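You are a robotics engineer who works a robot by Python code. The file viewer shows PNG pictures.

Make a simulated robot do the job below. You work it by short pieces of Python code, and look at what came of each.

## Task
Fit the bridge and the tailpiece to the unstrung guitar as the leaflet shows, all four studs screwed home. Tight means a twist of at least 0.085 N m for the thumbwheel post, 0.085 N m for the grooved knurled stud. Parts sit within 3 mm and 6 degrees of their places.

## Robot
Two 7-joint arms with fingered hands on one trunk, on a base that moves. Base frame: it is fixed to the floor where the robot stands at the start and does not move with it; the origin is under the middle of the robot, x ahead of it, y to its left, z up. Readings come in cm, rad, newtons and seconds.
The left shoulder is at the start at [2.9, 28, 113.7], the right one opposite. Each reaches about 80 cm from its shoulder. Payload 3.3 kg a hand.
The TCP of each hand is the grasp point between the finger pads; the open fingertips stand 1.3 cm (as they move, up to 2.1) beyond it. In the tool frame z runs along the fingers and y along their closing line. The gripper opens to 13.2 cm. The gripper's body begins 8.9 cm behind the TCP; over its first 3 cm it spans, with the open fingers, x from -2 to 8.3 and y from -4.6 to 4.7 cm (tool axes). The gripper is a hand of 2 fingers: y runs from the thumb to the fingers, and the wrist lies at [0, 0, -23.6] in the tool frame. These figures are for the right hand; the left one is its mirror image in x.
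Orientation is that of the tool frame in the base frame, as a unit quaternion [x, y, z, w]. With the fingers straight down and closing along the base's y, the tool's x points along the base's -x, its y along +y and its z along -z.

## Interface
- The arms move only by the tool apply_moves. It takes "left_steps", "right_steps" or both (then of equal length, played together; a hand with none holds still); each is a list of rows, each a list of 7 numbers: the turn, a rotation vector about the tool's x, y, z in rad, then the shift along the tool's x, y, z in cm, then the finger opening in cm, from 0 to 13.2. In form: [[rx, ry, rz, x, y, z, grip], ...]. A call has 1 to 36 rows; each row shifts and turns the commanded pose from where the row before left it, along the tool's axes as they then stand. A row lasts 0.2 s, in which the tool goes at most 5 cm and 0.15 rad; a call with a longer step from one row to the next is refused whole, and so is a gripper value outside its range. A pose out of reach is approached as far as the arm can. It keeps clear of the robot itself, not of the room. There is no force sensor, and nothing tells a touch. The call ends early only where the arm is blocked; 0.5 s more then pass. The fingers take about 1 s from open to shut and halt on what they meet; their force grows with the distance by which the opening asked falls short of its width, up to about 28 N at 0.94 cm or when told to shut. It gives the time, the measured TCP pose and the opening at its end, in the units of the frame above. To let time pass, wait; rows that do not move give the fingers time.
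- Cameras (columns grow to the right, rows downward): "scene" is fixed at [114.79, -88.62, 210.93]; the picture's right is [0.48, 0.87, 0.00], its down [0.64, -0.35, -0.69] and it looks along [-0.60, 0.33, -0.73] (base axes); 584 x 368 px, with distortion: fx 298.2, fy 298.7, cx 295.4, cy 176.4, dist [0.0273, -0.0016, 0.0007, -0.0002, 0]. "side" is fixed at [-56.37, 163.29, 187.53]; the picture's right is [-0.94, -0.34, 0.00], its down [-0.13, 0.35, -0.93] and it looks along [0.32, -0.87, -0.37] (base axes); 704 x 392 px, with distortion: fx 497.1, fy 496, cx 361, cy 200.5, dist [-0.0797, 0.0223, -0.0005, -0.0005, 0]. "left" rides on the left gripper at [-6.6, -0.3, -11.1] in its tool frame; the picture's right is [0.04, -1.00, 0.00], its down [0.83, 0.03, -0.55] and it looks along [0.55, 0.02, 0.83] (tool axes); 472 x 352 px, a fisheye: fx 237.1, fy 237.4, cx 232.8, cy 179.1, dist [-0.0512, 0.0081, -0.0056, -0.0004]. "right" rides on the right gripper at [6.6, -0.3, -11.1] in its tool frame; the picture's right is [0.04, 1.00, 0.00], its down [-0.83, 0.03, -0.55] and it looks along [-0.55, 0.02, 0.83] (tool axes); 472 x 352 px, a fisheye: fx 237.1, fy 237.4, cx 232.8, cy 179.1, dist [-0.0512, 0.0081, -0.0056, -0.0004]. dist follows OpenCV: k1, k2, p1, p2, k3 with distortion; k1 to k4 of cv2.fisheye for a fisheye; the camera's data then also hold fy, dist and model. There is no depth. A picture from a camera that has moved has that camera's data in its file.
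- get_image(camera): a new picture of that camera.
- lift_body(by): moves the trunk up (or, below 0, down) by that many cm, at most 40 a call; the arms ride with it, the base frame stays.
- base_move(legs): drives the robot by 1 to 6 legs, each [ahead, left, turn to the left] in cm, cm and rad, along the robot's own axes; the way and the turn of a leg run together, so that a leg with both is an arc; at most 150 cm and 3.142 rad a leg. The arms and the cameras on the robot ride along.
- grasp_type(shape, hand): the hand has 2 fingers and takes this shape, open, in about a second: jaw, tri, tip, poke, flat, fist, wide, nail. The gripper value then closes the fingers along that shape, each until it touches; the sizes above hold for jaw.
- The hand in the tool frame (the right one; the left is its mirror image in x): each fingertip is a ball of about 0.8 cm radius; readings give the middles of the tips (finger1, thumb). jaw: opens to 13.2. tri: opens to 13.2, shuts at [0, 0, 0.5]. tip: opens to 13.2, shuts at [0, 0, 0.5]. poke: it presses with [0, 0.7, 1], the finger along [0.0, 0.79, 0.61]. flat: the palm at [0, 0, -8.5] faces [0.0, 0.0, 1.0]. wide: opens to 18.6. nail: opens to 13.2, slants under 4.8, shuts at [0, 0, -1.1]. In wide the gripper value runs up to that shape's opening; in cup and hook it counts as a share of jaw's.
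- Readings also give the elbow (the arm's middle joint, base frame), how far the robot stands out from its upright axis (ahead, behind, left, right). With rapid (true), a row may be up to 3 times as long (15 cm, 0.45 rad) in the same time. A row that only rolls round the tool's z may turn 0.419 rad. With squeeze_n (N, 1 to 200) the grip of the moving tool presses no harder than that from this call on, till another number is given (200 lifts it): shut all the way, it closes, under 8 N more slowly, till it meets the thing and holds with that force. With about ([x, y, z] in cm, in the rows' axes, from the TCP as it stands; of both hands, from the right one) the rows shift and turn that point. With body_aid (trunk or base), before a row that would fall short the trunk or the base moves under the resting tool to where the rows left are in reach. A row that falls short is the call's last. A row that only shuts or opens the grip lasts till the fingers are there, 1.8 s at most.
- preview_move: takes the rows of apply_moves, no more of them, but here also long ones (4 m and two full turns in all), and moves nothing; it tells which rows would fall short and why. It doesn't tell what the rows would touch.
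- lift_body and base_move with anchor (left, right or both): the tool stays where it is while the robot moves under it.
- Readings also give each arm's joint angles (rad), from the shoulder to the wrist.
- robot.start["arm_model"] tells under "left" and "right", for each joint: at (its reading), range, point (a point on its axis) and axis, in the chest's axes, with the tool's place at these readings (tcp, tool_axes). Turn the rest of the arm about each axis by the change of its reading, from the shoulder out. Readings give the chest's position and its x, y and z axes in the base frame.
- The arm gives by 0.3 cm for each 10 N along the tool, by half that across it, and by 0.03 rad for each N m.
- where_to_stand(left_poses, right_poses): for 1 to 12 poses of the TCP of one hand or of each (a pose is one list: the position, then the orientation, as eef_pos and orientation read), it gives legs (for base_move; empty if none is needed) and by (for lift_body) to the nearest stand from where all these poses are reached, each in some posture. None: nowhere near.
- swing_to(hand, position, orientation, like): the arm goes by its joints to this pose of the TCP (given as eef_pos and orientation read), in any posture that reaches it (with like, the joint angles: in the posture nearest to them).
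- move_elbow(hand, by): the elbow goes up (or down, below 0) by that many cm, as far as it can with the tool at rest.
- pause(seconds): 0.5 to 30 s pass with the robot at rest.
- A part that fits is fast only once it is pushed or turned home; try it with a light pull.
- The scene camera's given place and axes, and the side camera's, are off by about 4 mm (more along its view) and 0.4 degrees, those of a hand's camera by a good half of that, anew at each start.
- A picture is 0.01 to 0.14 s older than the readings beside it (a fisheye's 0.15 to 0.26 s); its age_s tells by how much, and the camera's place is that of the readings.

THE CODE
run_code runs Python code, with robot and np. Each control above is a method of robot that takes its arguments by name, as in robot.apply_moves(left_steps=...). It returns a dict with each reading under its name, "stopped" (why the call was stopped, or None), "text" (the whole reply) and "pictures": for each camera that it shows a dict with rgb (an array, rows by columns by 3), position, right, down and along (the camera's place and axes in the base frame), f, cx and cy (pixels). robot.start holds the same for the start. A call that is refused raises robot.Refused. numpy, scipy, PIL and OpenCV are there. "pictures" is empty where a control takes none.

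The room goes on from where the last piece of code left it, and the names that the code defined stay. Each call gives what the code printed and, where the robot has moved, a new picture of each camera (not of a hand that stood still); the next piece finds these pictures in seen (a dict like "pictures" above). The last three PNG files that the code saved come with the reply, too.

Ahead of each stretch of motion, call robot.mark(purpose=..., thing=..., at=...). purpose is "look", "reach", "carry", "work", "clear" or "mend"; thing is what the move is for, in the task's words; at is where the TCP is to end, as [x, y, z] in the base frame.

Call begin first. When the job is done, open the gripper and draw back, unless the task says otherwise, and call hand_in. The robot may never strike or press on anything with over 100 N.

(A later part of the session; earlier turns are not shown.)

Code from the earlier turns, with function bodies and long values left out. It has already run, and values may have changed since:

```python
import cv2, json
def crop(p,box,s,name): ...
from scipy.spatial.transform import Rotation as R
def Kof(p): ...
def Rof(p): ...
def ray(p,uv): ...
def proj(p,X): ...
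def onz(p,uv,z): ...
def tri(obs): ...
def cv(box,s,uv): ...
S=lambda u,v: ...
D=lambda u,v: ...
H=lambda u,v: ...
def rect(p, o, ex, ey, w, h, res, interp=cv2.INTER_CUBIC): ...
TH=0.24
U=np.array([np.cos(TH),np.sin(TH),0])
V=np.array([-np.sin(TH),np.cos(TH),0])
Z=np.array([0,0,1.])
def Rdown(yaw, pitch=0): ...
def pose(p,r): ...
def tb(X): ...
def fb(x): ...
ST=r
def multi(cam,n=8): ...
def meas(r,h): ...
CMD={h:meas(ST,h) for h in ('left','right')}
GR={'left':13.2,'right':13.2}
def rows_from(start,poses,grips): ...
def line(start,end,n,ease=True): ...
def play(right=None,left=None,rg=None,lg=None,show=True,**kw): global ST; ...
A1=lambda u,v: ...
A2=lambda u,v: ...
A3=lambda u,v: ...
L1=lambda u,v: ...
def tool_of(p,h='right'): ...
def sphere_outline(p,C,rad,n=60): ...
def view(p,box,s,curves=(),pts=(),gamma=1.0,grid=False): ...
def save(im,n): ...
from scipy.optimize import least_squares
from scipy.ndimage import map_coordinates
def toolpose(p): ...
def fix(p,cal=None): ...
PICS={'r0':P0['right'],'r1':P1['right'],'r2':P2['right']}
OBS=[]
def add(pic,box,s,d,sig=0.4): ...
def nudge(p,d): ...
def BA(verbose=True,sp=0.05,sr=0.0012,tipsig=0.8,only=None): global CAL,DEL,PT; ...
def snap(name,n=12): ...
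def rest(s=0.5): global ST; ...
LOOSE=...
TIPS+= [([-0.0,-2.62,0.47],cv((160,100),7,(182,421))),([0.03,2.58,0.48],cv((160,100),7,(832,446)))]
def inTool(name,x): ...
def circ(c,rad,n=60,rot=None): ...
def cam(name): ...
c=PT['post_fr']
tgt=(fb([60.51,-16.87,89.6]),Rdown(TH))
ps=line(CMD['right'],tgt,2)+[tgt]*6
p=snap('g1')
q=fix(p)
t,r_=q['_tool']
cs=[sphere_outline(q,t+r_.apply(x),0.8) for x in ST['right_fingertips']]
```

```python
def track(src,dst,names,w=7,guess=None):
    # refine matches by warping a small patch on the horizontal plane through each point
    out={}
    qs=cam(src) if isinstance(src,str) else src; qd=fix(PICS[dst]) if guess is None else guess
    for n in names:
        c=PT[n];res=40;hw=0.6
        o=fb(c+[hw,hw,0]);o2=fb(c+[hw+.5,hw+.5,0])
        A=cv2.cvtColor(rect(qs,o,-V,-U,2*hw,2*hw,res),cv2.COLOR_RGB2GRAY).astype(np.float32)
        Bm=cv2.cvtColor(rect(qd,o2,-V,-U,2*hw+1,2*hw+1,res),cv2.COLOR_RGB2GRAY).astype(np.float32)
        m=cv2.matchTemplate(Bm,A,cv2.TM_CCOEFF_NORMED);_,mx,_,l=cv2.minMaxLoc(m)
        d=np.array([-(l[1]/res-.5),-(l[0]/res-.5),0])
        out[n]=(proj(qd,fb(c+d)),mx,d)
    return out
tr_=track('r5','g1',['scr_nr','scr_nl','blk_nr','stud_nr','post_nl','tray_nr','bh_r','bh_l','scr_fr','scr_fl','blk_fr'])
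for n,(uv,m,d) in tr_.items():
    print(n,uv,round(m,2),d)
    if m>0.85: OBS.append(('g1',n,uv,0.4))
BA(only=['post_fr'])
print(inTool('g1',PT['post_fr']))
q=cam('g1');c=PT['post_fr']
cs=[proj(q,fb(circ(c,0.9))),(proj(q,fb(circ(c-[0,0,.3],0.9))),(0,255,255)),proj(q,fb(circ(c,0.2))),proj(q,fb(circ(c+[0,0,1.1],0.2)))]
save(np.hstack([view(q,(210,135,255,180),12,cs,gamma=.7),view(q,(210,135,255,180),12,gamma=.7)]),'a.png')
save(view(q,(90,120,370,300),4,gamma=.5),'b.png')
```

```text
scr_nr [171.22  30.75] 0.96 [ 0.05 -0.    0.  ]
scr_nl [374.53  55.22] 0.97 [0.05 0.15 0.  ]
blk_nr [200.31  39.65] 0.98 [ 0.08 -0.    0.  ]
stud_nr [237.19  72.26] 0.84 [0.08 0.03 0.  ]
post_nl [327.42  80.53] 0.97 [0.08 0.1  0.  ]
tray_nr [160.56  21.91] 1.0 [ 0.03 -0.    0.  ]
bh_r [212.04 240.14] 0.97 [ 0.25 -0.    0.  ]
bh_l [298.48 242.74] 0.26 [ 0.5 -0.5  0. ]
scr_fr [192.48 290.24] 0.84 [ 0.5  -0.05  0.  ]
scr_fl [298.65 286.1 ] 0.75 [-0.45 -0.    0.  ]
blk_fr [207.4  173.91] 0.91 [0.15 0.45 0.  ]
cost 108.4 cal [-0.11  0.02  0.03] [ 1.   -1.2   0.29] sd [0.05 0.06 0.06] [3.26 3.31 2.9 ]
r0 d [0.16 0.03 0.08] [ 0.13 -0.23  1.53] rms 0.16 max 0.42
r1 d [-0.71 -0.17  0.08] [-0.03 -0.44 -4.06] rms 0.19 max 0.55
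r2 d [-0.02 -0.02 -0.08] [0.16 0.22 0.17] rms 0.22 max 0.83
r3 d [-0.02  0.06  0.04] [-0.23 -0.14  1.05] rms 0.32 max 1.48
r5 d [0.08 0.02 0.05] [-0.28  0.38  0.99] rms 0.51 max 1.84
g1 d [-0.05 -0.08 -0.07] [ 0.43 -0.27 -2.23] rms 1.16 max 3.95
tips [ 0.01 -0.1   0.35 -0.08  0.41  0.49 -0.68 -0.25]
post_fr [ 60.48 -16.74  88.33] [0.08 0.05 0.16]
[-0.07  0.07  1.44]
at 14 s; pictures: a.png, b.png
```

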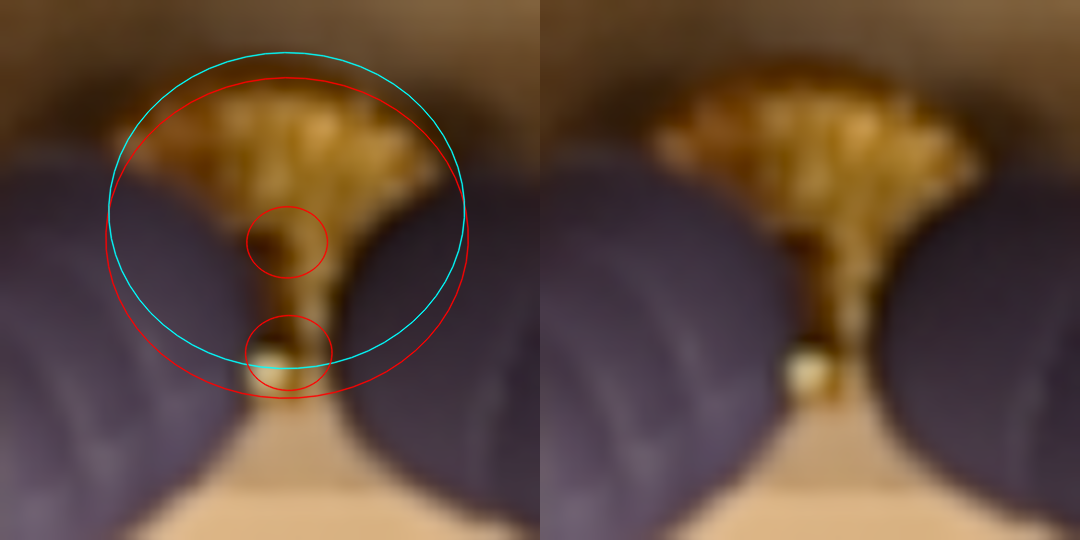

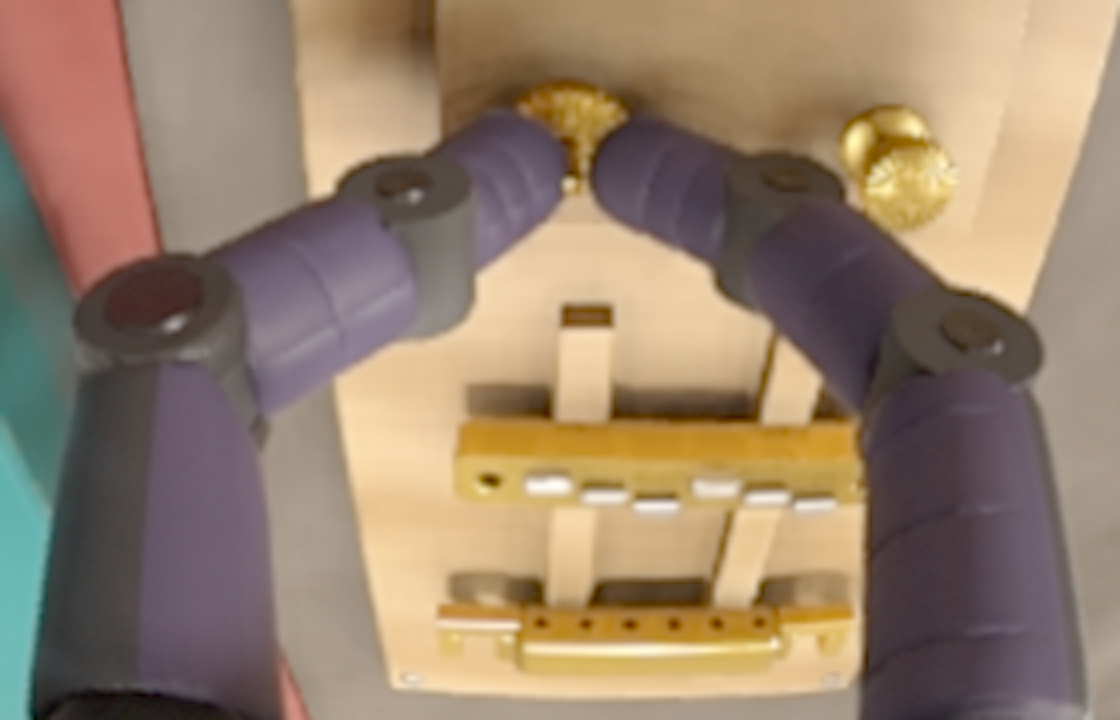

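```python
OBS[:]=[o for o in OBS if not(o[0]=='g1' and o[1]=='blk_fr')]
robot.mark(purpose="carry",thing="thumbwheel post",at=[float(a) for a in fb([71.57,-43.24,93.0])])
ps=line(CMD['right'],(fb([60.51,-16.87,90.1]),Rdown(TH)),3)
r=play(right=ps)
rest(0.5)
p=snap('g2')
q=fix(p);t,r_=q['_tool']
cs=[sphere_outline(q,t+r_.apply(x),0.8) for x in ST['right_fingertips']]
save(np.hstack([view(p,(195,125,270,200),8,cs,gamma=.7),view(p,(195,125,270,200),8,gamma=.7)]),'a.png')
```

```text
right t 14.6 cmd [ 60.51 -16.87  90.1 ] meas [ 60.41 -16.77  90.14] drot [0. 0. 4.] open 0.77 tips [[0.05, 1.01, 0.53], [0.0, -0.75, 0.28]] j [2.185, 0.229, -1.986, 2.063, -1.068, 0.361, 1.81]
rest t 15.1 meas [ 60.43 -16.76  90.15] -cmd [-0.08  0.11  0.05] open 0.77 tips [[0.05, 1.01, 0.53], [0.0, -0.75, 0.28]] j7 1.812
g2 tool [ 60.52 -16.77  90.15] -cmd [0.01 0.1  0.05] drot [1.  0.9 2.5]
at 15 s; pictures: scene, right, side, a.png
```

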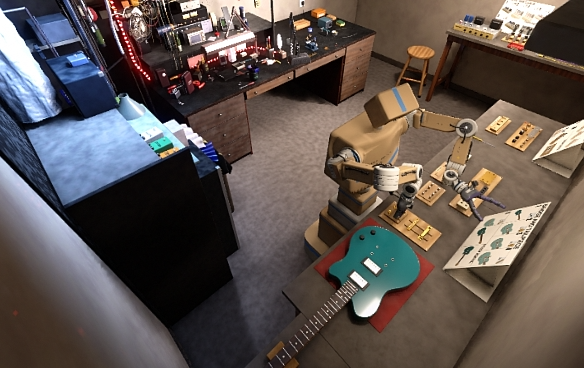

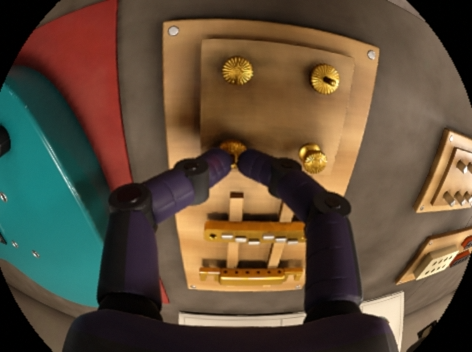

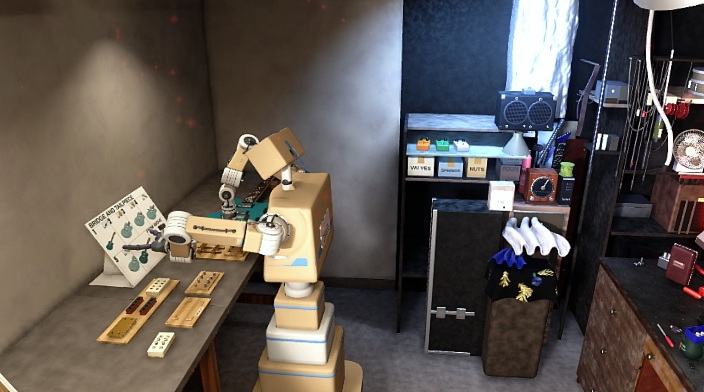

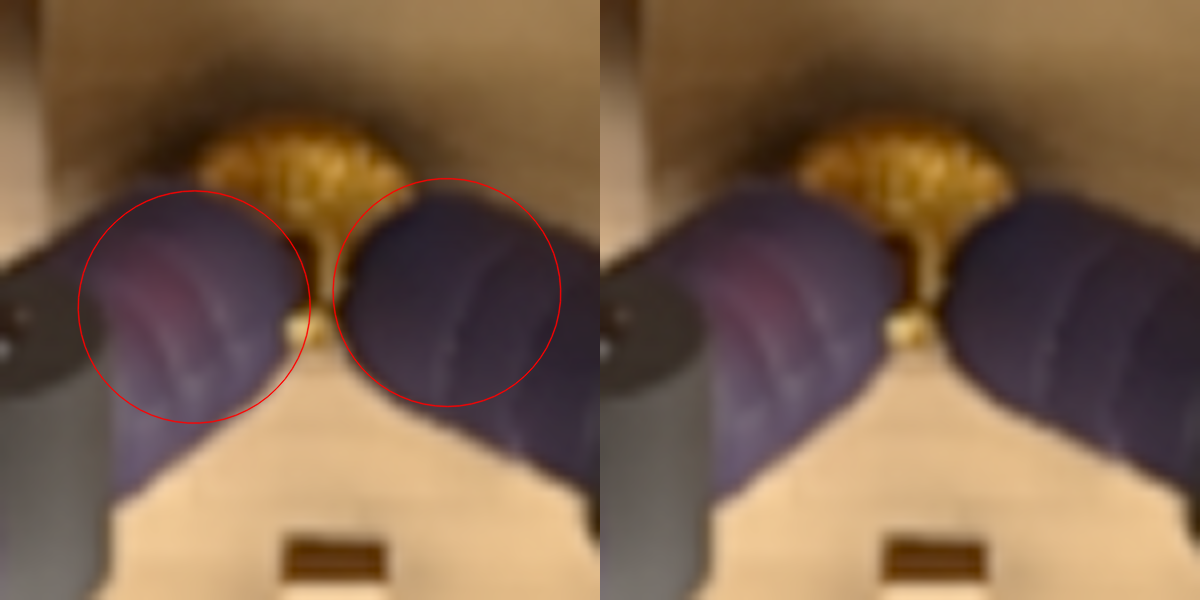

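```python
from scipy.interpolate import PchipInterpolator
PHI=0.0
def P(x,phi): return (fb(x),Rdown(TH+phi))
def cur(): return tb(CMD['right'][0])
def path(wps,vmax=2.2,wmax=0.145,nmin=2):
    # wps: list of (u,v,z,phi), from the commanded pose on; smooth, eased
    W=np.array([list(cur())+[PHI]]+[list(w) for w in wps],float)
    d=np.maximum(np.linalg.norm(np.diff(W[:,:3],axis=0),axis=1)/vmax,np.abs(np.diff(W[:,3]))/wmax)
    d=np.maximum(d,1.0);s=np.r_[0,np.cumsum(d)]
    f=PchipInterpolator(s,W)
    ss=np.linspace(0,s[-1],600);Q=f(ss)
    c=np.maximum(np.linalg.norm(np.diff(Q[:,:3],axis=0),axis=1)/vmax,np.abs(np.diff(Q[:,3]))/wmax)
    c=np.maximum(c,np.diff(ss)*0.8)
    tt=(ss[1:]+ss[:-1])/2
    c*=1+1.0*np.exp(-tt/0.8)+1.0*np.exp(-(s[-1]-tt)/0.8)
    C=np.r_[0,np.cumsum(c)];n=max(nmin,int(np.ceil(C[-1])))
    return f(np.interp(np.arange(1,n+1)/n*C[-1],C,ss))
def go(Q,g=None,**kw):
    global PHI
    Q=np.array(Q,float)
    if g is not None and not np.isscalar(g): g=list(g)
    for i in range(0,len(Q),36):
        q=Q[i:i+36]
        r=play(right=[P(a[:3],a[3]) for a in q],rg=g if (g is None or np.isscalar(g)) else g[i:i+36],**kw);PHI=float(q[-1,3])
        if r['stopped']: break
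    return r
def pre(Q):
    Q=np.array(Q)[:36];print(len(Q),robot.preview_move(right_steps=rows_from(CMD['right'],[P(a[:3],a[3]) for a in Q],[GR['right']]*len(Q)))['text'])
Q=path([(60.51,-16.87,91.2,0),(60.51,-16.87,92.2,0.0),(61.5,-20,95.2,0.3),(68.5,-38,96.2,2.0)],vmax=2.5)
print(Q.round(2));pre(Q)
```

```text
[[ 60.51 -16.87  90.89   0.  ]
 [ 60.51 -16.87  91.85   0.  ]
 [ 60.71 -17.51  93.38   0.06]
 [ 61.14 -18.91  94.68   0.2 ]
 [ 61.61 -20.34  95.24   0.33]
 [ 62.11 -21.77  95.42   0.47]
 [ 62.62 -23.21  95.57   0.61]
 [ 63.13 -24.66  95.71   0.74]
 [ 63.66 -26.11  95.82   0.88]
 [ 64.2  -27.55  95.92   1.02]
 [ 64.76 -29.    96.     1.16]
 [ 65.32 -30.46  96.07   1.29]
 [ 65.9  -31.91  96.12   1.43]
 [ 66.49 -33.35  96.15   1.56]
 [ 67.08 -34.75  96.18   1.7 ]
 [ 67.64 -36.05  96.19   1.82]
 [ 68.12 -37.15  96.2    1.92]
 [ 68.5  -38.    96.2    2.  ]]
18 every row is in reach
right fingertips at the last pose, as now bent (base frame): [[74.6, -21.2, 95.7], [76.0, -20.1, 95.9]]
at 15 s; pictures: scene, side
```

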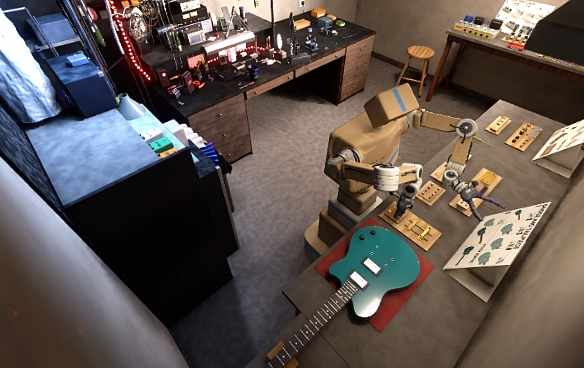

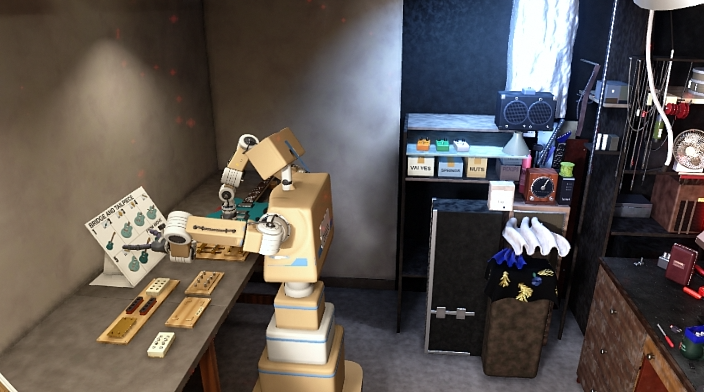

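```python
r=go(Q);rest()
print(ST['text'])
p=snap('c1')
save(view(p,(100,0,400,220),4,gamma=.8),'a.png')
save(view(p,(195,125,270,200),8,gamma=.7),'b.png')
```

```text
right t 19.6 cmd [ 68.5 -38.   96.2] meas [ 68.32 -37.92  96.21] drot [ 2. -4. -1.] open 0.77 tips [[0.01, 0.98, 0.38], [0.0, -0.75, 0.28]] j [2.424, 0.654, -2.335, 1.765, -1.243, 0.555, -1.033]
rest t 20.1 meas [ 68.31 -37.9   96.21] -cmd [-0.19  0.1   0.01] open 0.77 tips [[0.01, 0.98, 0.38], [0.0, -0.75, 0.28]] j7 -1.033
time: 20.1
left_eef_pos: [85.55, 27.67, 101.51]
left_orientation: [0.004, 0.707, -0.006, 0.707]
left_opening: 13.17
left_shape: jaw
left_fingertips: [[-0.03, 7.43, 0.48], [-0.06, -7.5, 0.53]]
left_joint angles: [1.885, 0.257, -2.555, 1.758, 0.695, -1.15, -2.876]
left_elbow: [50.1, 43.23, 119.18]
right_eef_pos: [75.36, -20.58, 96.21]
right_orientation: [0.9, -0.436, 0.001, -0.002]
right_opening: 0.77
right_shape: jaw
right_fingertips: [[0.01, 0.98, 0.38], [0.0, -0.75, 0.28]]
right_joint angles: [2.424, 0.654, -2.335, 1.765, -1.244, 0.555, -1.033]
right_elbow: [59.09, -34.9, 130.06]
trunk travel left (down, up): [-41.9, 34.2]
robot x, y, heading: [28.38, 2.96, 0.243]
stands out: [65.2, 29.4, 40.5, 51.8]
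chest position: [29.4, 3.14, 113.6]
chest axes: [[0.9694, 0.2405, -0.0486], [-0.2407, 0.9706, 0.0008], [0.0474, 0.011, 0.9988]]
c1 tool [ 68.31 -37.81  96.39] -cmd [-0.19  0.19  0.19] drot [ 2.5 -2.9 -3.2]
at 20 s; pictures: scene, right, side, a.png, b.png
```

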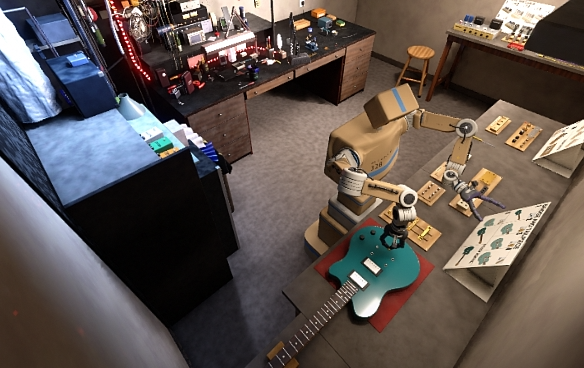

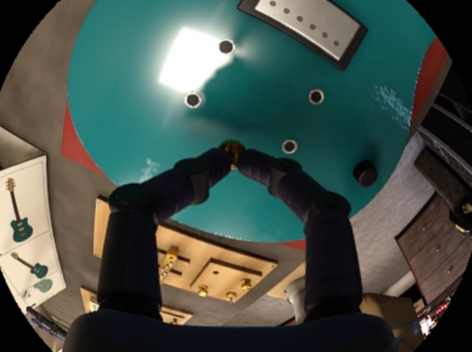

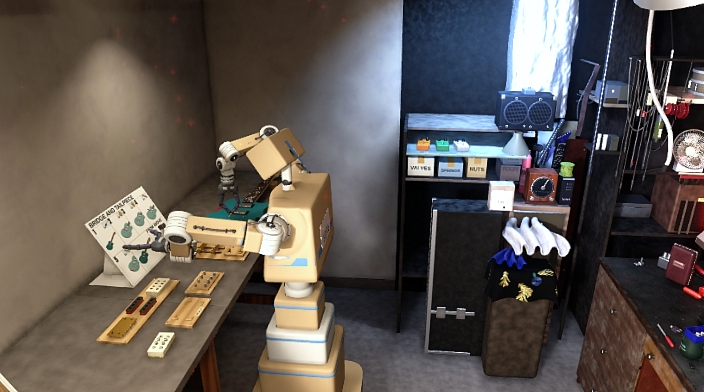

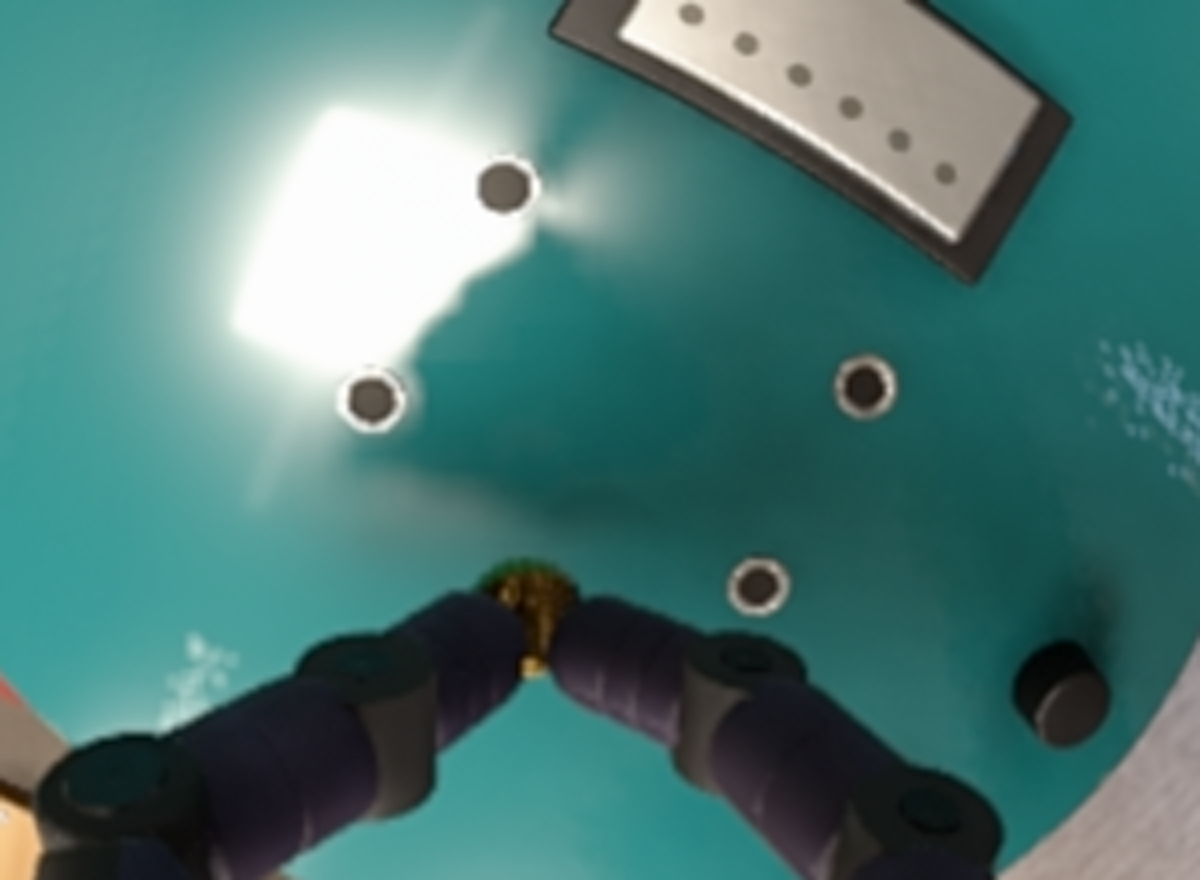

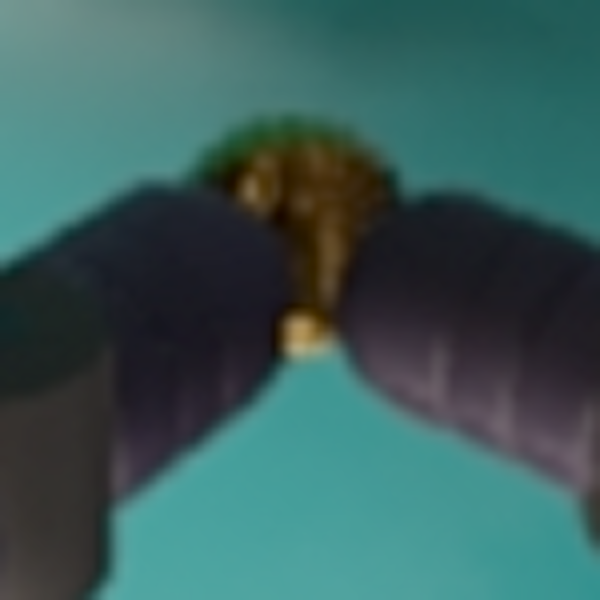

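```python
def disc(q,c,rad,res=50,sign=1,span=0.16,arc=None,dbg=False):
    # fit a horizontal circle edge (dark inside if sign=1) near c (bench coords); returns centre pixel, radius, rms
    c=np.array(c,float);g=cv2.cvtColor(q['rgb'],cv2.COLOR_RGB2GRAY).astype(float)
    th=np.linspace(0,2*np.pi,48,endpoint=False) if arc is None else arc
    for it in range(4):
        sp=span*(1.8 if it==0 else 1)
        rr=np.linspace(max(rad-sp,0.02),rad+sp,41)
        X=c+np.stack([np.cos(th)[:,None]*rr,np.sin(th)[:,None]*rr,0*th[:,None]*rr],-1)
        uv=proj(q,fb(X.reshape(-1,3)));I=map_coordinates(g,[uv[:,1],uv[:,0]],order=3).reshape(len(th),-1)
        G=sign*np.gradient(I,axis=1);k=G.argmax(1);re=rr[k]
        Pp=c[:2]+np.c_[np.cos(th),np.sin(th)]*re[:,None]
        s=least_squares(lambda x:np.linalg.norm(Pp-x[:2],axis=1)-x[2],[c[0],c[1],rad],loss='soft_l1',f_scale=0.015)
        c[:2]=s.x[:2];rad=s.x[2]
    return proj(q,fb(c)),c,rad,np.sqrt(np.mean(s.fun**2))
def setobs(pic,k,uv,sig):
    OBS[:]=[o for o in OBS if not(o[0]==pic and o[1]==k)];OBS.append((pic,k,np.array(uv,float),sig))
q=fix(PICS['c1'])
for k,uv in {'pf':(505,186),'sf':(372,399),'pn':(866,386),'sn':(758,586)}.items():
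    c=tb(onz(q,cv((100,0),4,uv),90.85))
    px,c,rad,e=disc(q,c,0.42);print(k,px,c,round(rad,3),round(e,3));setobs('c1',k,px,0.15)
add('c1',(100,0),4,{'k2':(1072,711),'d1':(692,14),'d2':(746,43),'d3':(799,75),'d4':(850,107),'d5':(899,140),'d6':(946,174),'ring_n':(971,285),'ring_f':(549,34)},0.3)
add('r1',(60,25),9,{'d6':(178,709),'d5':(185,758),'d4':(193,806),'d3':(201,854),'d2':(210,902),'d1':(219,948)},0.3)
del PICS['g2']
for k in ('r2','r3','r5','g1','c1'): LOOSE[k]=np.array([.08,.08,.08,.002,.002,.002])
BA(sp=0.08,sr=0.002,only=['pf','pn','sf','sn','k2','d1','d6','post_nl','post_fr','stud_nr','stud_fl','blk_nr'])
save(np.vstack([view(PICS['c1'],(212,132,254,176),14,gamma=.55),view(PICS['r5'],(212,132,254,176),14,gamma=.8)]),'a.png')
save(view(PICS['c1'],(120,230,290,312),7,gamma=.8),'b.png')
```

```text
pf [225.49  46.5 ] [ 71.54 -43.11  90.85] 0.459 0.007
sf [192.44  99.64] [ 71.94 -38.57  90.85] 0.44 0.014
pn [315.75  96.47] [ 64.09 -43.09  90.85] 0.422 0.013
sn [288.96 146.36] [ 63.69 -38.55  90.85] 0.429 0.011
cost 5217.9 cal [-0.86  0.94 -0.27] [-62.13  57.95  26.18] sd [0.05 0.05 0.06] [2.65 2.5  2.47]
r0 d [1.78 1.02 2.24] [ -1.31 -11.06  17.85] rms 0.78 max 2.12
r1 d [1.71 0.73 0.77] [-0.14 38.52 11.59] rms 2.32 max 14.42
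r2 d [ 0.12  0.13 -0.17] [-0.7  -1.54  9.32] rms 1.92 max 9.66
r3 d [-0.01 -0.01  0.07] [-2.88  2.98 13.03] rms 0.86 max 3.29
r5 d [-0.07 -0.22  0.08] [0.26 1.32 4.62] rms 0.29 max 0.65
g1 d [-0.16 -0.21 -0.08] [-0.9   0.86  5.32] rms 0.26 max 0.57
c1 d [-0.02  0.2  -0.39] [  8.05 -19.52 -37.4 ] rms 3.03 max 13.85
tips [ 2.1  -2.62  3.08  2.56 -0.59 -0.62 -1.4   0.53]
blk_nr [ 53.6  -18.91  88.19] [0.05 0.06 0.16]
d1 [ 70.06 -46.49  94.99] [0.09 0.09 0.16]
d6 [ 66.13 -46.26  94.92] [0.08 0.09 0.13]
k2 [ 57.47 -38.56  90.39] [0.07 0.07 0.09]
pf [ 71.55 -43.2   92.08] [0.08 0.08 0.1 ]
pn [ 64.89 -42.92  92.25] [0.07 0.07 0.09]
post_fr [ 60.43 -16.94  88.07] [0.07 0.05 0.15]
post_nl [ 55.32 -11.93  88.48] [0.05 0.07 0.16]
sf [ 72.19 -38.9   91.59] [0.07 0.07 0.1 ]
sn [ 64.56 -38.85  91.74] [0.06 0.07 0.09]
stud_fl [ 60.37 -11.85  88.77] [0.07 0.07 0.2 ]
stud_nr [ 55.38 -16.82  89.28] [0.05 0.05 0.17]
at 20 s; pictures: a.png, b.png
```

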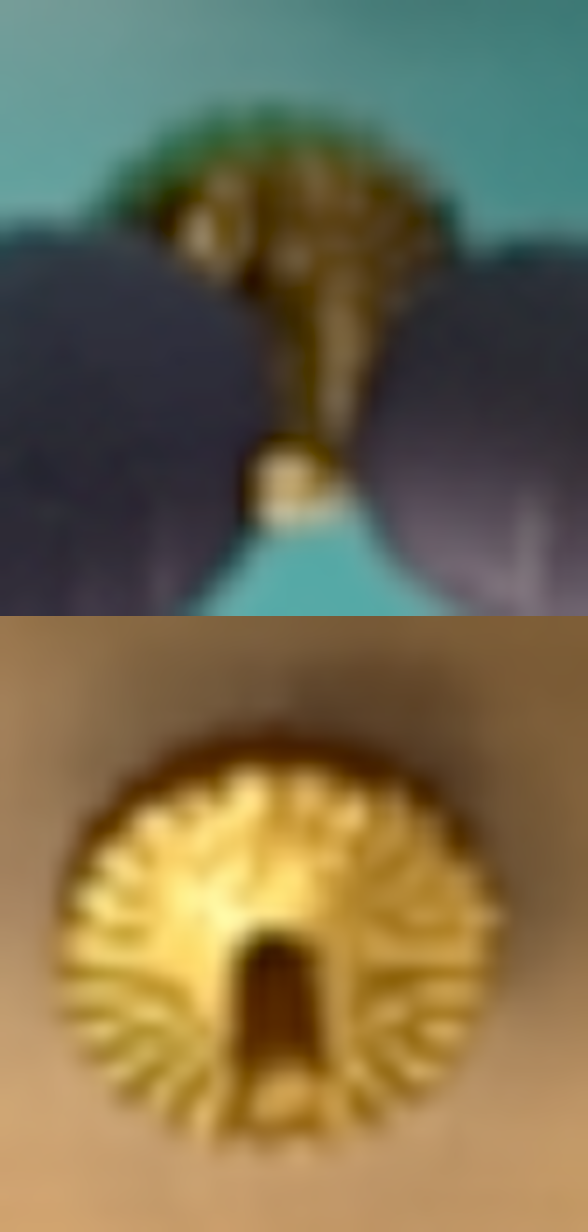

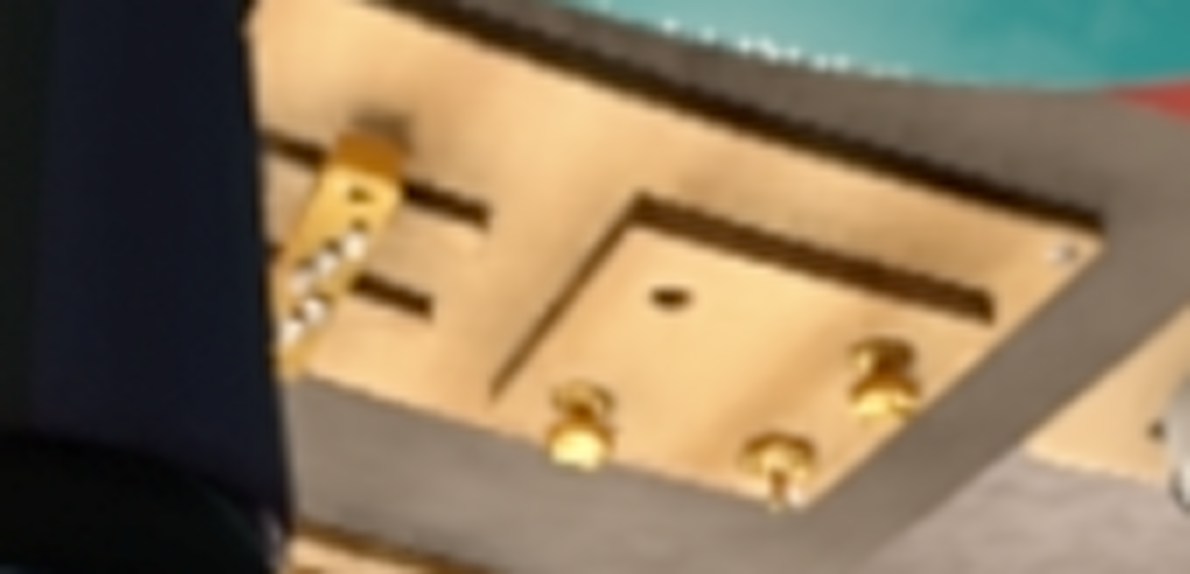

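```python
OBS[:]=[(o[0],'k1',o[2],o[3]) if (o[0]=='c1' and o[1]=='k2') else o for o in OBS]
add('c1',(120,230),7,{'bh_r':(358,194),'blk_fr':(630,224),'blk_nr':(993,325),'scr_nr':(1061,253),'stud_fl':(579,453),'stud_nr':(886,406),'post_nl':(780,464),'tray_nr':(1107,240)},0.4)
CAL=np.zeros(6)
BA(sp=0.08,sr=0.002)
q=cam('c1')
print('hole in block',tb(onz(q,cv((120,230),7,(670,297)),PT['blk_fr'][2])))
```

```text
cost 29.1 cal [-0.12  0.04  0.02] [-0.22  0.    1.37] sd [0.04 0.04 0.06] [2.06 2.32 2.43]
r0 d [0.23 0.06 0.15] [ 0.38 -0.44  0.96] rms 0.19 max 0.42
r1 d [-0.68 -0.15  0.11] [ 0.11 -0.23 -4.95] rms 0.21 max 0.74
r2 d [-0.02 -0.03 -0.05] [ 0.15 -0.21 -0.61] rms 0.16 max 0.44
r3 d [-0.02  0.05  0.08] [-0.58 -0.74  0.29] rms 0.16 max 0.5
r5 d [0.08 0.   0.09] [ 0.12  0.84 -0.45] rms 0.22 max 0.63
g1 d [-0.04 -0.01 -0.08] [-0.39 -0.    0.36] rms 0.12 max 0.22
c1 d [-0.01 -0.01 -0.09] [-0.52 -0.42  0.58] rms 0.15 max 0.4
tips [ 0.   -0.22  0.36  0.05  0.32  0.44 -0.76 -0.21]
bh_l [ 67.35 -10.61  88.94] [0.1  0.09 0.14]
bh_r [ 67.39 -17.97  88.91] [0.06 0.05 0.09]
blk_fl [62.03 -9.79 88.07] [0.09 0.13 0.27]
blk_fr [ 62.09 -18.71  88.01] [0.05 0.05 0.09]
blk_nl [53.77 -9.8  88.13] [0.06 0.09 0.15]
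blk_nr [ 53.78 -18.69  88.01] [0.05 0.05 0.1 ]
d1 [ 70.32 -47.33  91.89] [0.08 0.09 0.15]
d2 [ 69.35 -47.33  91.89] [0.08 0.09 0.14]
d3 [ 68.35 -47.32  91.9 ] [0.08 0.09 0.14]
d4 [ 67.36 -47.32  91.89] [0.08 0.09 0.13]
d5 [ 66.37 -47.32  91.91] [0.08 0.09 0.12]
d6 [ 65.37 -47.32  91.92] [0.09 0.09 0.12]
k1 [ 56.15 -40.13  92.07] [0.08 0.07 0.09]
k2 [ 57.88 -34.05  92.17] [0.06 0.08 0.1 ]
pf [ 71.53 -43.13  91.01] [0.08 0.08 0.09]
pn [ 64.2  -43.12  91.  ] [0.07 0.07 0.09]
post_fr [ 60.47 -16.75  88.38] [0.07 0.05 0.15]
post_nl [ 55.44 -11.76  88.52] [0.05 0.07 0.11]
scr_fl [78.61 -8.04 87.1 ] [0.16 0.12 0.16]
scr_fr [ 78.59 -20.59  87.17] [0.15 0.07 0.14]
scr_nl [53.15 -8.04 87.24] [0.07 0.12 0.2 ]
scr_nr [ 53.14 -20.52  87.08] [0.05 0.05 0.1 ]
sf [ 71.93 -38.66  91.01] [0.07 0.07 0.08]
sn [ 63.8  -38.65  91.  ] [0.06 0.06 0.08]
stud_fl [ 60.36 -11.81  89.52] [0.06 0.07 0.11]
stud_nr [ 55.43 -16.72  89.39] [0.05 0.05 0.1 ]
tray_nl [52.48 -7.31 87.1 ] [0.09 0.16 0.29]
tray_nr [ 52.51 -21.22  86.97] [0.05 0.06 0.1 ]
hole in block [ 60.4  -16.68  88.01]
at 20 s; pictures: none, as the robot has not moved
```

```python
DIST=[('pf','pn',7.4),('sf','sn',8.2),('bh_l','bh_r',7.4),('d1','d6',5.0)]
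def BA(verbose=True,sp=0.08,sr=0.002,tipsig=0.8,only=None,showp=None):
    global CAL,PT,DEL
    names=sorted({k for _,k,_,_ in OBS if sum(o[1]==k for o in OBS)>1});pn=list(PICS)
    ob=[o for o in OBS if o[1] in names]
    X0=[tri([(fix(PICS[p]),uv) for p,k,uv,_ in ob if k==n])[0] for n in names]
    x0=np.r_[CAL,np.zeros(6*len(pn)),np.ravel(X0)]
    idx={p:[(names.index(k),uv,s) for pp,k,uv,s in ob if pp==p] for p in pn}
    SG=np.array([LOOSE.get(p,[sp]*3+[sr]*3) for p in pn])
    base={p:dict(PICS[p],_tool=toolpose(PICS[p])) for p in pn}
    def f(x,det=False):
        cal=x[:6];d=x[6:6+6*len(pn)].reshape(-1,6);X=x[6+6*len(pn):].reshape(-1,3)
        res=[cal[:3]/0.2,cal[3:]/0.004,(d/SG).ravel()];out={}
        res.append([(np.linalg.norm(X[names.index(a)]-X[names.index(b)])-L)/0.03 for a,b,L in DIST])
        for i,p in enumerate(pn):
            if not idx[p]: continue
            q=fix(nudge(base[p],d[i]),cal)
            e=proj(q,X[[a for a,_,_ in idx[p]]])-np.array([b for _,b,_ in idx[p]])
            res.append((e/np.array([c for _,_,c in idx[p]])[:,None]).ravel());out[p]=e
        q=fix(base[pn[0]],cal);t,r=q['_tool']
        e=np.array([proj(q,t+r.apply(a))-b for a,b in TIPS]);res.append(e.ravel()/tipsig);out['tips']=e
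        return out if det else np.concatenate(res)
    s=least_squares(f,x0,x_scale='jac')
    CAL=s.x[:6].copy();DEL=dict(zip(pn,s.x[6:6+6*len(pn)].reshape(-1,6)))
    PT=dict(zip(names,tb(s.x[6+6*len(pn):].reshape(-1,3))))
    sd=np.sqrt(np.diag(np.linalg.inv(s.jac.T@s.jac)))
    if verbose:
        print('cost',round(s.cost,1),'cal',CAL[:3].round(3).tolist(),CAL[3:]*1000,'sd',sd[:3],sd[3:6]*1000)
        o=f(s.x,True)
        for p in pn:
            if p in o and (showp is None or p in showp): print(p,'d',tb(DEL[p][:3]),DEL[p][3:]*1000,'rms',np.sqrt((o[p]**2).mean()).round(2),'max',np.abs(o[p]).max().round(2))
        print('tips',o['tips'].ravel())
        for i,n in enumerate(names):
            if only is None or n in only: print(n,PT[n],sd[6+6*len(pn)+3*i:][:3])
BA(only=['pf','pn','sf','sn','d1','post_nl','post_fr','stud_nr','stud_fl','blk_nr','blk_fr','bh_r','bh_l'])
def rings(q,c,ax,spec,frame=None):
    # c: centre (base), ax: unit up axis; spec: (height, radius)
    a=np.cross(ax,[0.1,0.9,0.2]);a/=np.linalg.norm(a);b=np.cross(ax,a);t=np.linspace(0,2*np.pi,72)
    return [proj(q,c+h*ax+r*(np.cos(t)[:,None]*a+np.sin(t)[:,None]*b)) for h,r in spec]
POST=[(0,.9),(-.3,.9),(0,.2),(1.2,.2)]
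ims=[]
for nm,k in (('r5','post_fr'),('r5','post_nl'),('c1','post_nl')):
    q=cam(nm);c=fb(PT[k]);u,v=np.round(proj(q,c)).astype(int);w=20 if nm=='r5' else 10
    ims.append(np.vstack([view(q,(u-w,v-w,u+w,v+w),200//w,rings(q,c,Z,POST)),view(q,(u-w,v-w,u+w,v+w),200//w)]))
save(np.hstack(ims),'a.png')
STUD=[(0,.8),(-.5,.8),(-1.2,.8),(-1.4,.8)]
ims=[]
for nm,k in (('r3','stud_fl'),('r5','stud_nr'),('c1','stud_fl'),('c1','stud_nr')):
    q=cam(nm);c=fb(PT[k]);u,v=np.round(proj(q,c-0.6*Z)).astype(int);w=20 if nm!='c1' else 10
    ims.append(np.vstack([view(q,(u-w,v-w,u+w,v+w),160//w,rings(q,c,Z,STUD)),view(q,(u-w,v-w,u+w,v+w),160//w)]))
save(np.hstack(ims),'b.png')
```

```text
cost 30.9 cal [-0.102, 0.033, -0.004] [-0.29 -0.65  0.65] sd [0.04 0.04 0.06] [2.06 2.29 2.4 ]
r0 d [0.13 0.03 0.19] [ 0.36 -0.48  0.75] rms 0.19 max 0.41
r1 d [-0.68 -0.17  0.18] [-0.02 -0.43 -5.18] rms 0.21 max 0.75
r2 d [-0.02 -0.01 -0.04] [ 0.33 -0.18 -0.63] rms 0.16 max 0.44
r3 d [-0.03  0.07  0.07] [-0.47 -0.64  0.36] rms 0.16 max 0.51
r5 d [0.07 0.02 0.08] [ 0.13  0.83 -0.47] rms 0.22 max 0.63
g1 d [-0.04  0.   -0.09] [-0.36  0.02  0.3 ] rms 0.13 max 0.22
c1 d [ 0.02 -0.07 -0.07] [-0.69 -0.39  0.55] rms 0.16 max 0.42
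tips [ 0.14 -0.02  0.03  0.06  0.35  0.6  -0.95 -0.12]
bh_l [ 67.39 -10.56  88.89] [0.08 0.06 0.11]
bh_r [ 67.41 -17.95  88.88] [0.06 0.05 0.08]
blk_fr [ 62.09 -18.7   87.97] [0.05 0.04 0.09]
blk_nr [ 53.75 -18.68  87.98] [0.05 0.05 0.1 ]
d1 [ 70.35 -47.44  91.82] [0.08 0.08 0.14]
pf [ 71.57 -43.21  90.95] [0.07 0.07 0.09]
pn [ 64.18 -43.2   90.95] [0.07 0.06 0.08]
post_fr [ 60.46 -16.73  88.35] [0.07 0.05 0.15]
post_nl [ 55.41 -11.72  88.48] [0.05 0.06 0.11]
sf [ 71.97 -38.72  90.96] [0.06 0.06 0.08]
sn [ 63.79 -38.7   90.96] [0.06 0.06 0.07]
stud_fl [ 60.36 -11.77  89.49] [0.06 0.06 0.11]
stud_nr [ 55.41 -16.7   89.37] [0.05 0.05 0.1 ]
at 20 s; pictures: a.png, b.png
```

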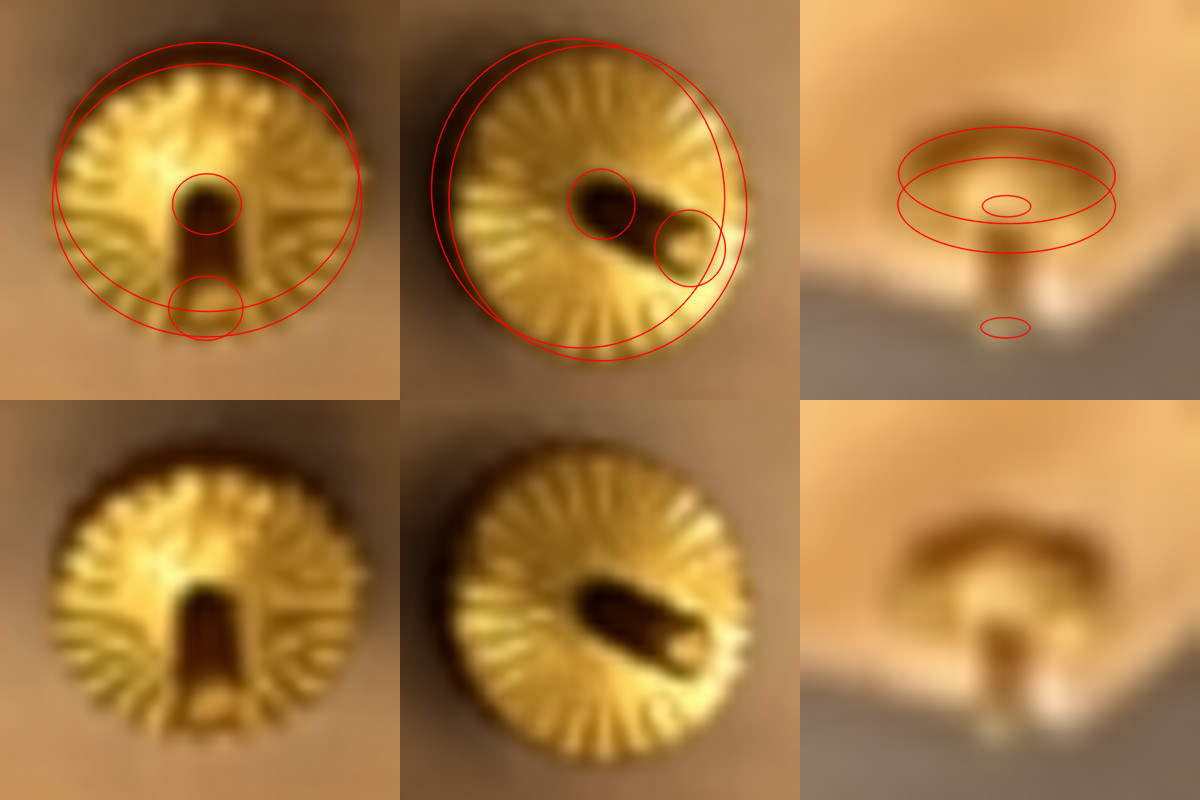

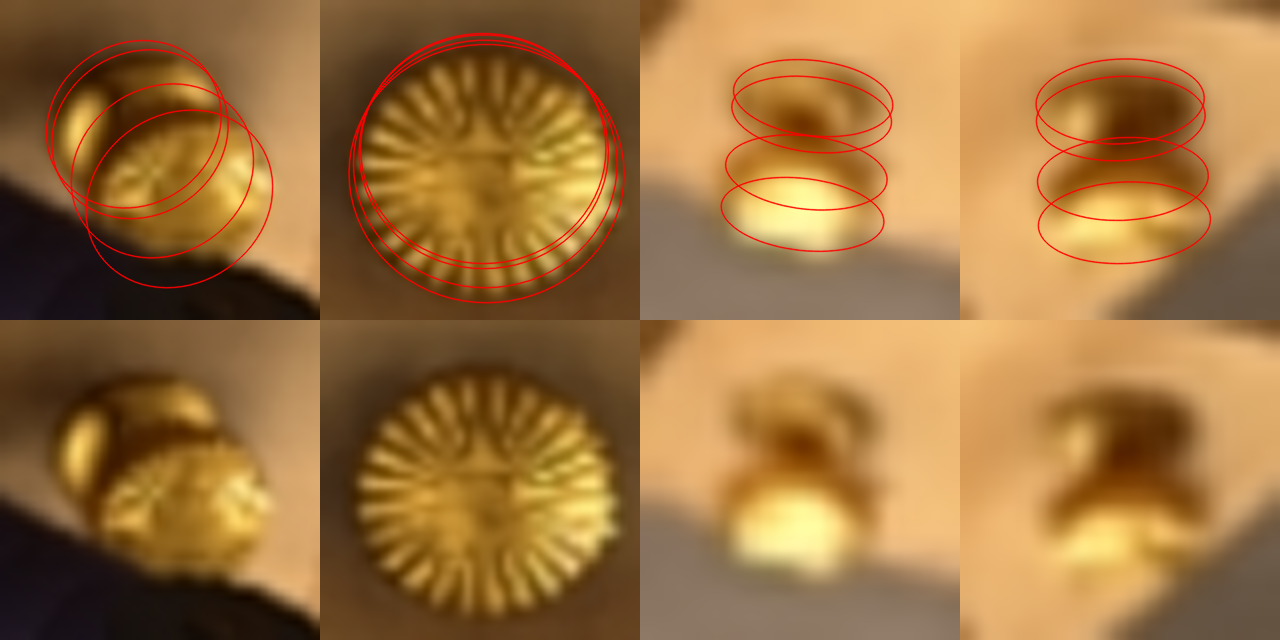

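```python
def toolcam():
    p=dict(PICS['r5']);p['_tool']=(np.zeros(3),R.identity());return fix(p)
TC=toolcam()
def edge_pts(img,c0,angs,r0,r1,ch=2):
    g=img[...,ch].astype(float) if np.isscalar(ch) else img.astype(float)@np.array(ch)
    out=[]
    for a in angs:
        rr=np.linspace(r0,r1,81);d=np.array([np.sin(a),-np.cos(a)])
        I=map_coordinates(g,[c0[1]+rr*d[1],c0[0]+rr*d[0]],order=3)
        k=np.abs(np.gradient(I)).argmax();out.append(np.array(c0)+rr[k]*d)
    return np.array(out)
def sil_res(pts,curves):
    allp=np.vstack(curves).astype(np.float32);h=cv2.convexHull(allp)
    return np.array([-cv2.pointPolygonTest(h,(float(a),float(b)),True) for a,b in pts])
def post_model(x):
    c=np.array([x[0],x[1],x[2]]);ax=np.array([-x[3],-x[4],-1.]);ax/=np.linalg.norm(ax)
    return c,ax
def fit_post(img,z0=1.3,show='a.png',ch=2,L=1.2):
    e1=edge_pts(img,(231.5,154),np.radians(np.linspace(-48,48,21)),11,19,ch)
    e2=edge_pts(img,(232.7,165.5),np.radians(np.linspace(160,205,5)),1,7,ch)
    def f(x):
        c,ax=post_model(x)
        w=rings(TC,c,ax,[(-.04,.9),(-.36,.9),(-.4,.86)]);pn=rings(TC,c,ax,[(L,.17),(L-.04,.2),(0.8,.2)])
        pinch=proj(TC,c+ax*(x[2]-0.4))
        return np.r_[sil_res(e1,w)/.3,sil_res(e2,pn)/.3,(x[2]-z0)/.07,(pinch[0]-233.4)/.4,x[3]/.3,x[4]/.3]
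    s=least_squares(f,[0,0,z0,0,0],diff_step=None,x_scale=.1,method='lm',jac=lambda x:np.array([(f(x+d)-f(x-d))/.01 for d in np.eye(5)*.005]).T)
    c,ax=post_model(s.x);sd=np.sqrt(np.diag(np.linalg.inv(s.jac.T@s.jac)))
    print('wheel top',c,'tilt(deg) x,y',np.degrees(s.x[3:]),'sd',sd,'pinch',c+ax*(s.x[2]-.4),'tip',c-1.2*ax,'cost',round(s.cost,1))
    im={'rgb':img}
    save(np.hstack([view(im,(212,132,254,176),14,rings(TC,c,ax,[(-.04,.9),(-.36,.9),(L,.18)]),list(e1)+list(e2),gamma=.6),view(im,(212,132,254,176),14,gamma=.6)]),show)
    return c,ax
p=multi('right',30)
c_,ax_=fit_post(p['rgb'])
```

```text
wheel top [-0.05 -0.07  1.32] tilt(deg) x,y [-2.93 -8.55] sd [0.03 0.01 0.07 0.01 0.02] pinch [-0.01  0.06  0.41] tip [-0.11 -0.25  2.5 ] cost 7.1
at 20 s; pictures: a.png
```

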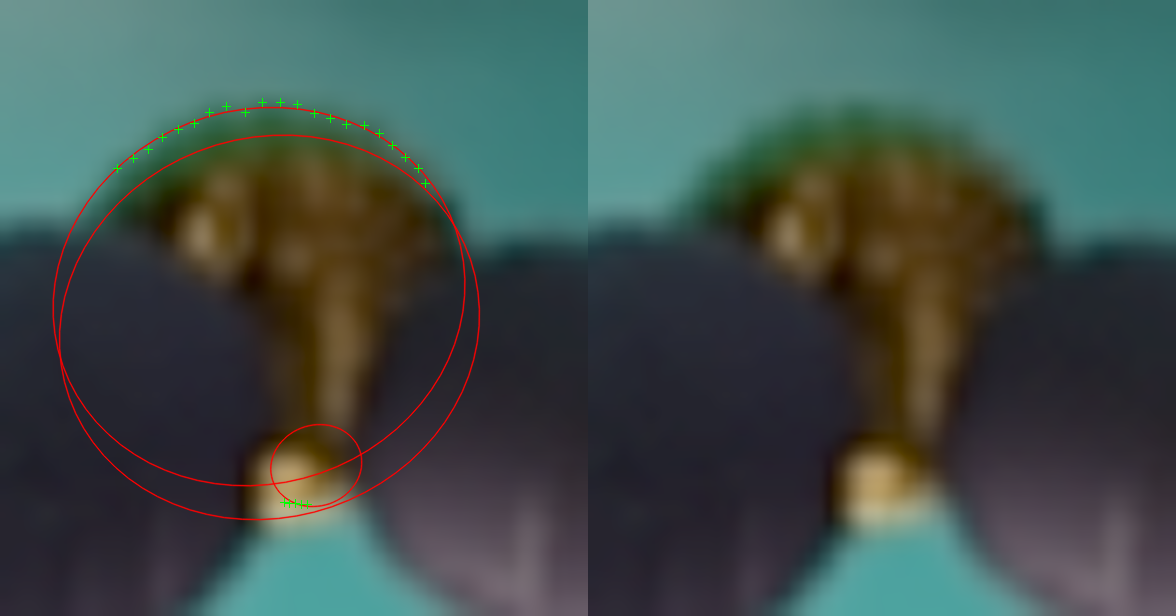

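```python
def fit_post(img,top,z0=1.3,show='a.png',ch=2,L=1.2,c0=(231.5,154),amax=48):
    e1=edge_pts(img,c0,np.radians(np.linspace(-amax,amax,21)),11,19,ch)
    def f(x):
        c,ax=post_model(x)
        w=rings(TC,c,ax,[(-.04,.9),(-.36,.9),(-.4,.86)])
        return np.r_[sil_res(e1,w)/.3,(proj(TC,c+ax*L)-top)/.3,(x[2]-z0)/.07,x[3]/.3,x[4]/.3]
    s=least_squares(f,[0,0,z0,0,0],x_scale=.1,method='lm',jac=lambda x:np.array([(f(x+d)-f(x-d))/.01 for d in np.eye(5)*.005]).T)
    c,ax=post_model(s.x);sd=np.sqrt(np.diag(np.linalg.inv(s.jac.T@s.jac)))
    print('wheel top',c,'tilt(deg) x,y',np.degrees(s.x[3:]),'sd',sd,'pinch',c+ax*(s.x[2]-.4),'tip',c-1.2*ax,'cost',round(s.cost,1))
    im={'rgb':img}
    save(np.hstack([view(im,(212,132,254,176),14,rings(TC,c,ax,[(-.04,.9),(-.36,.9),(L,.19),(0,.2)]),list(e1),gamma=.6),view(im,(212,132,254,176),14,gamma=.6)]),show)
    return c,ax
c_,ax_=fit_post(p['rgb'],cv((212,132),14,(295,480)))
fit_post(PICS['r5']['rgb'],cv((212,132),14,(280,478)),z0=1.1,show='b.png',ch=[.3,.5,.2],c0=(231.5,155))
```

```text
wheel top [-0.06 -0.08  1.31] tilt(deg) x,y [-0.37 -5.41] sd [0.03 0.01 0.07 0.02 0.01] pinch [-0.05  0.    0.4 ] tip [-0.06 -0.2   2.51] cost 8.8
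wheel top [-0.16 -0.02  1.08] tilt(deg) x,y [-11.47   0.65] sd [0.03 0.01 0.07 0.01 0.01] pinch [-0.03 -0.03  0.41] tip [-0.4  -0.01  2.26] cost 43.6
at 20 s; pictures: a.png, b.png
```

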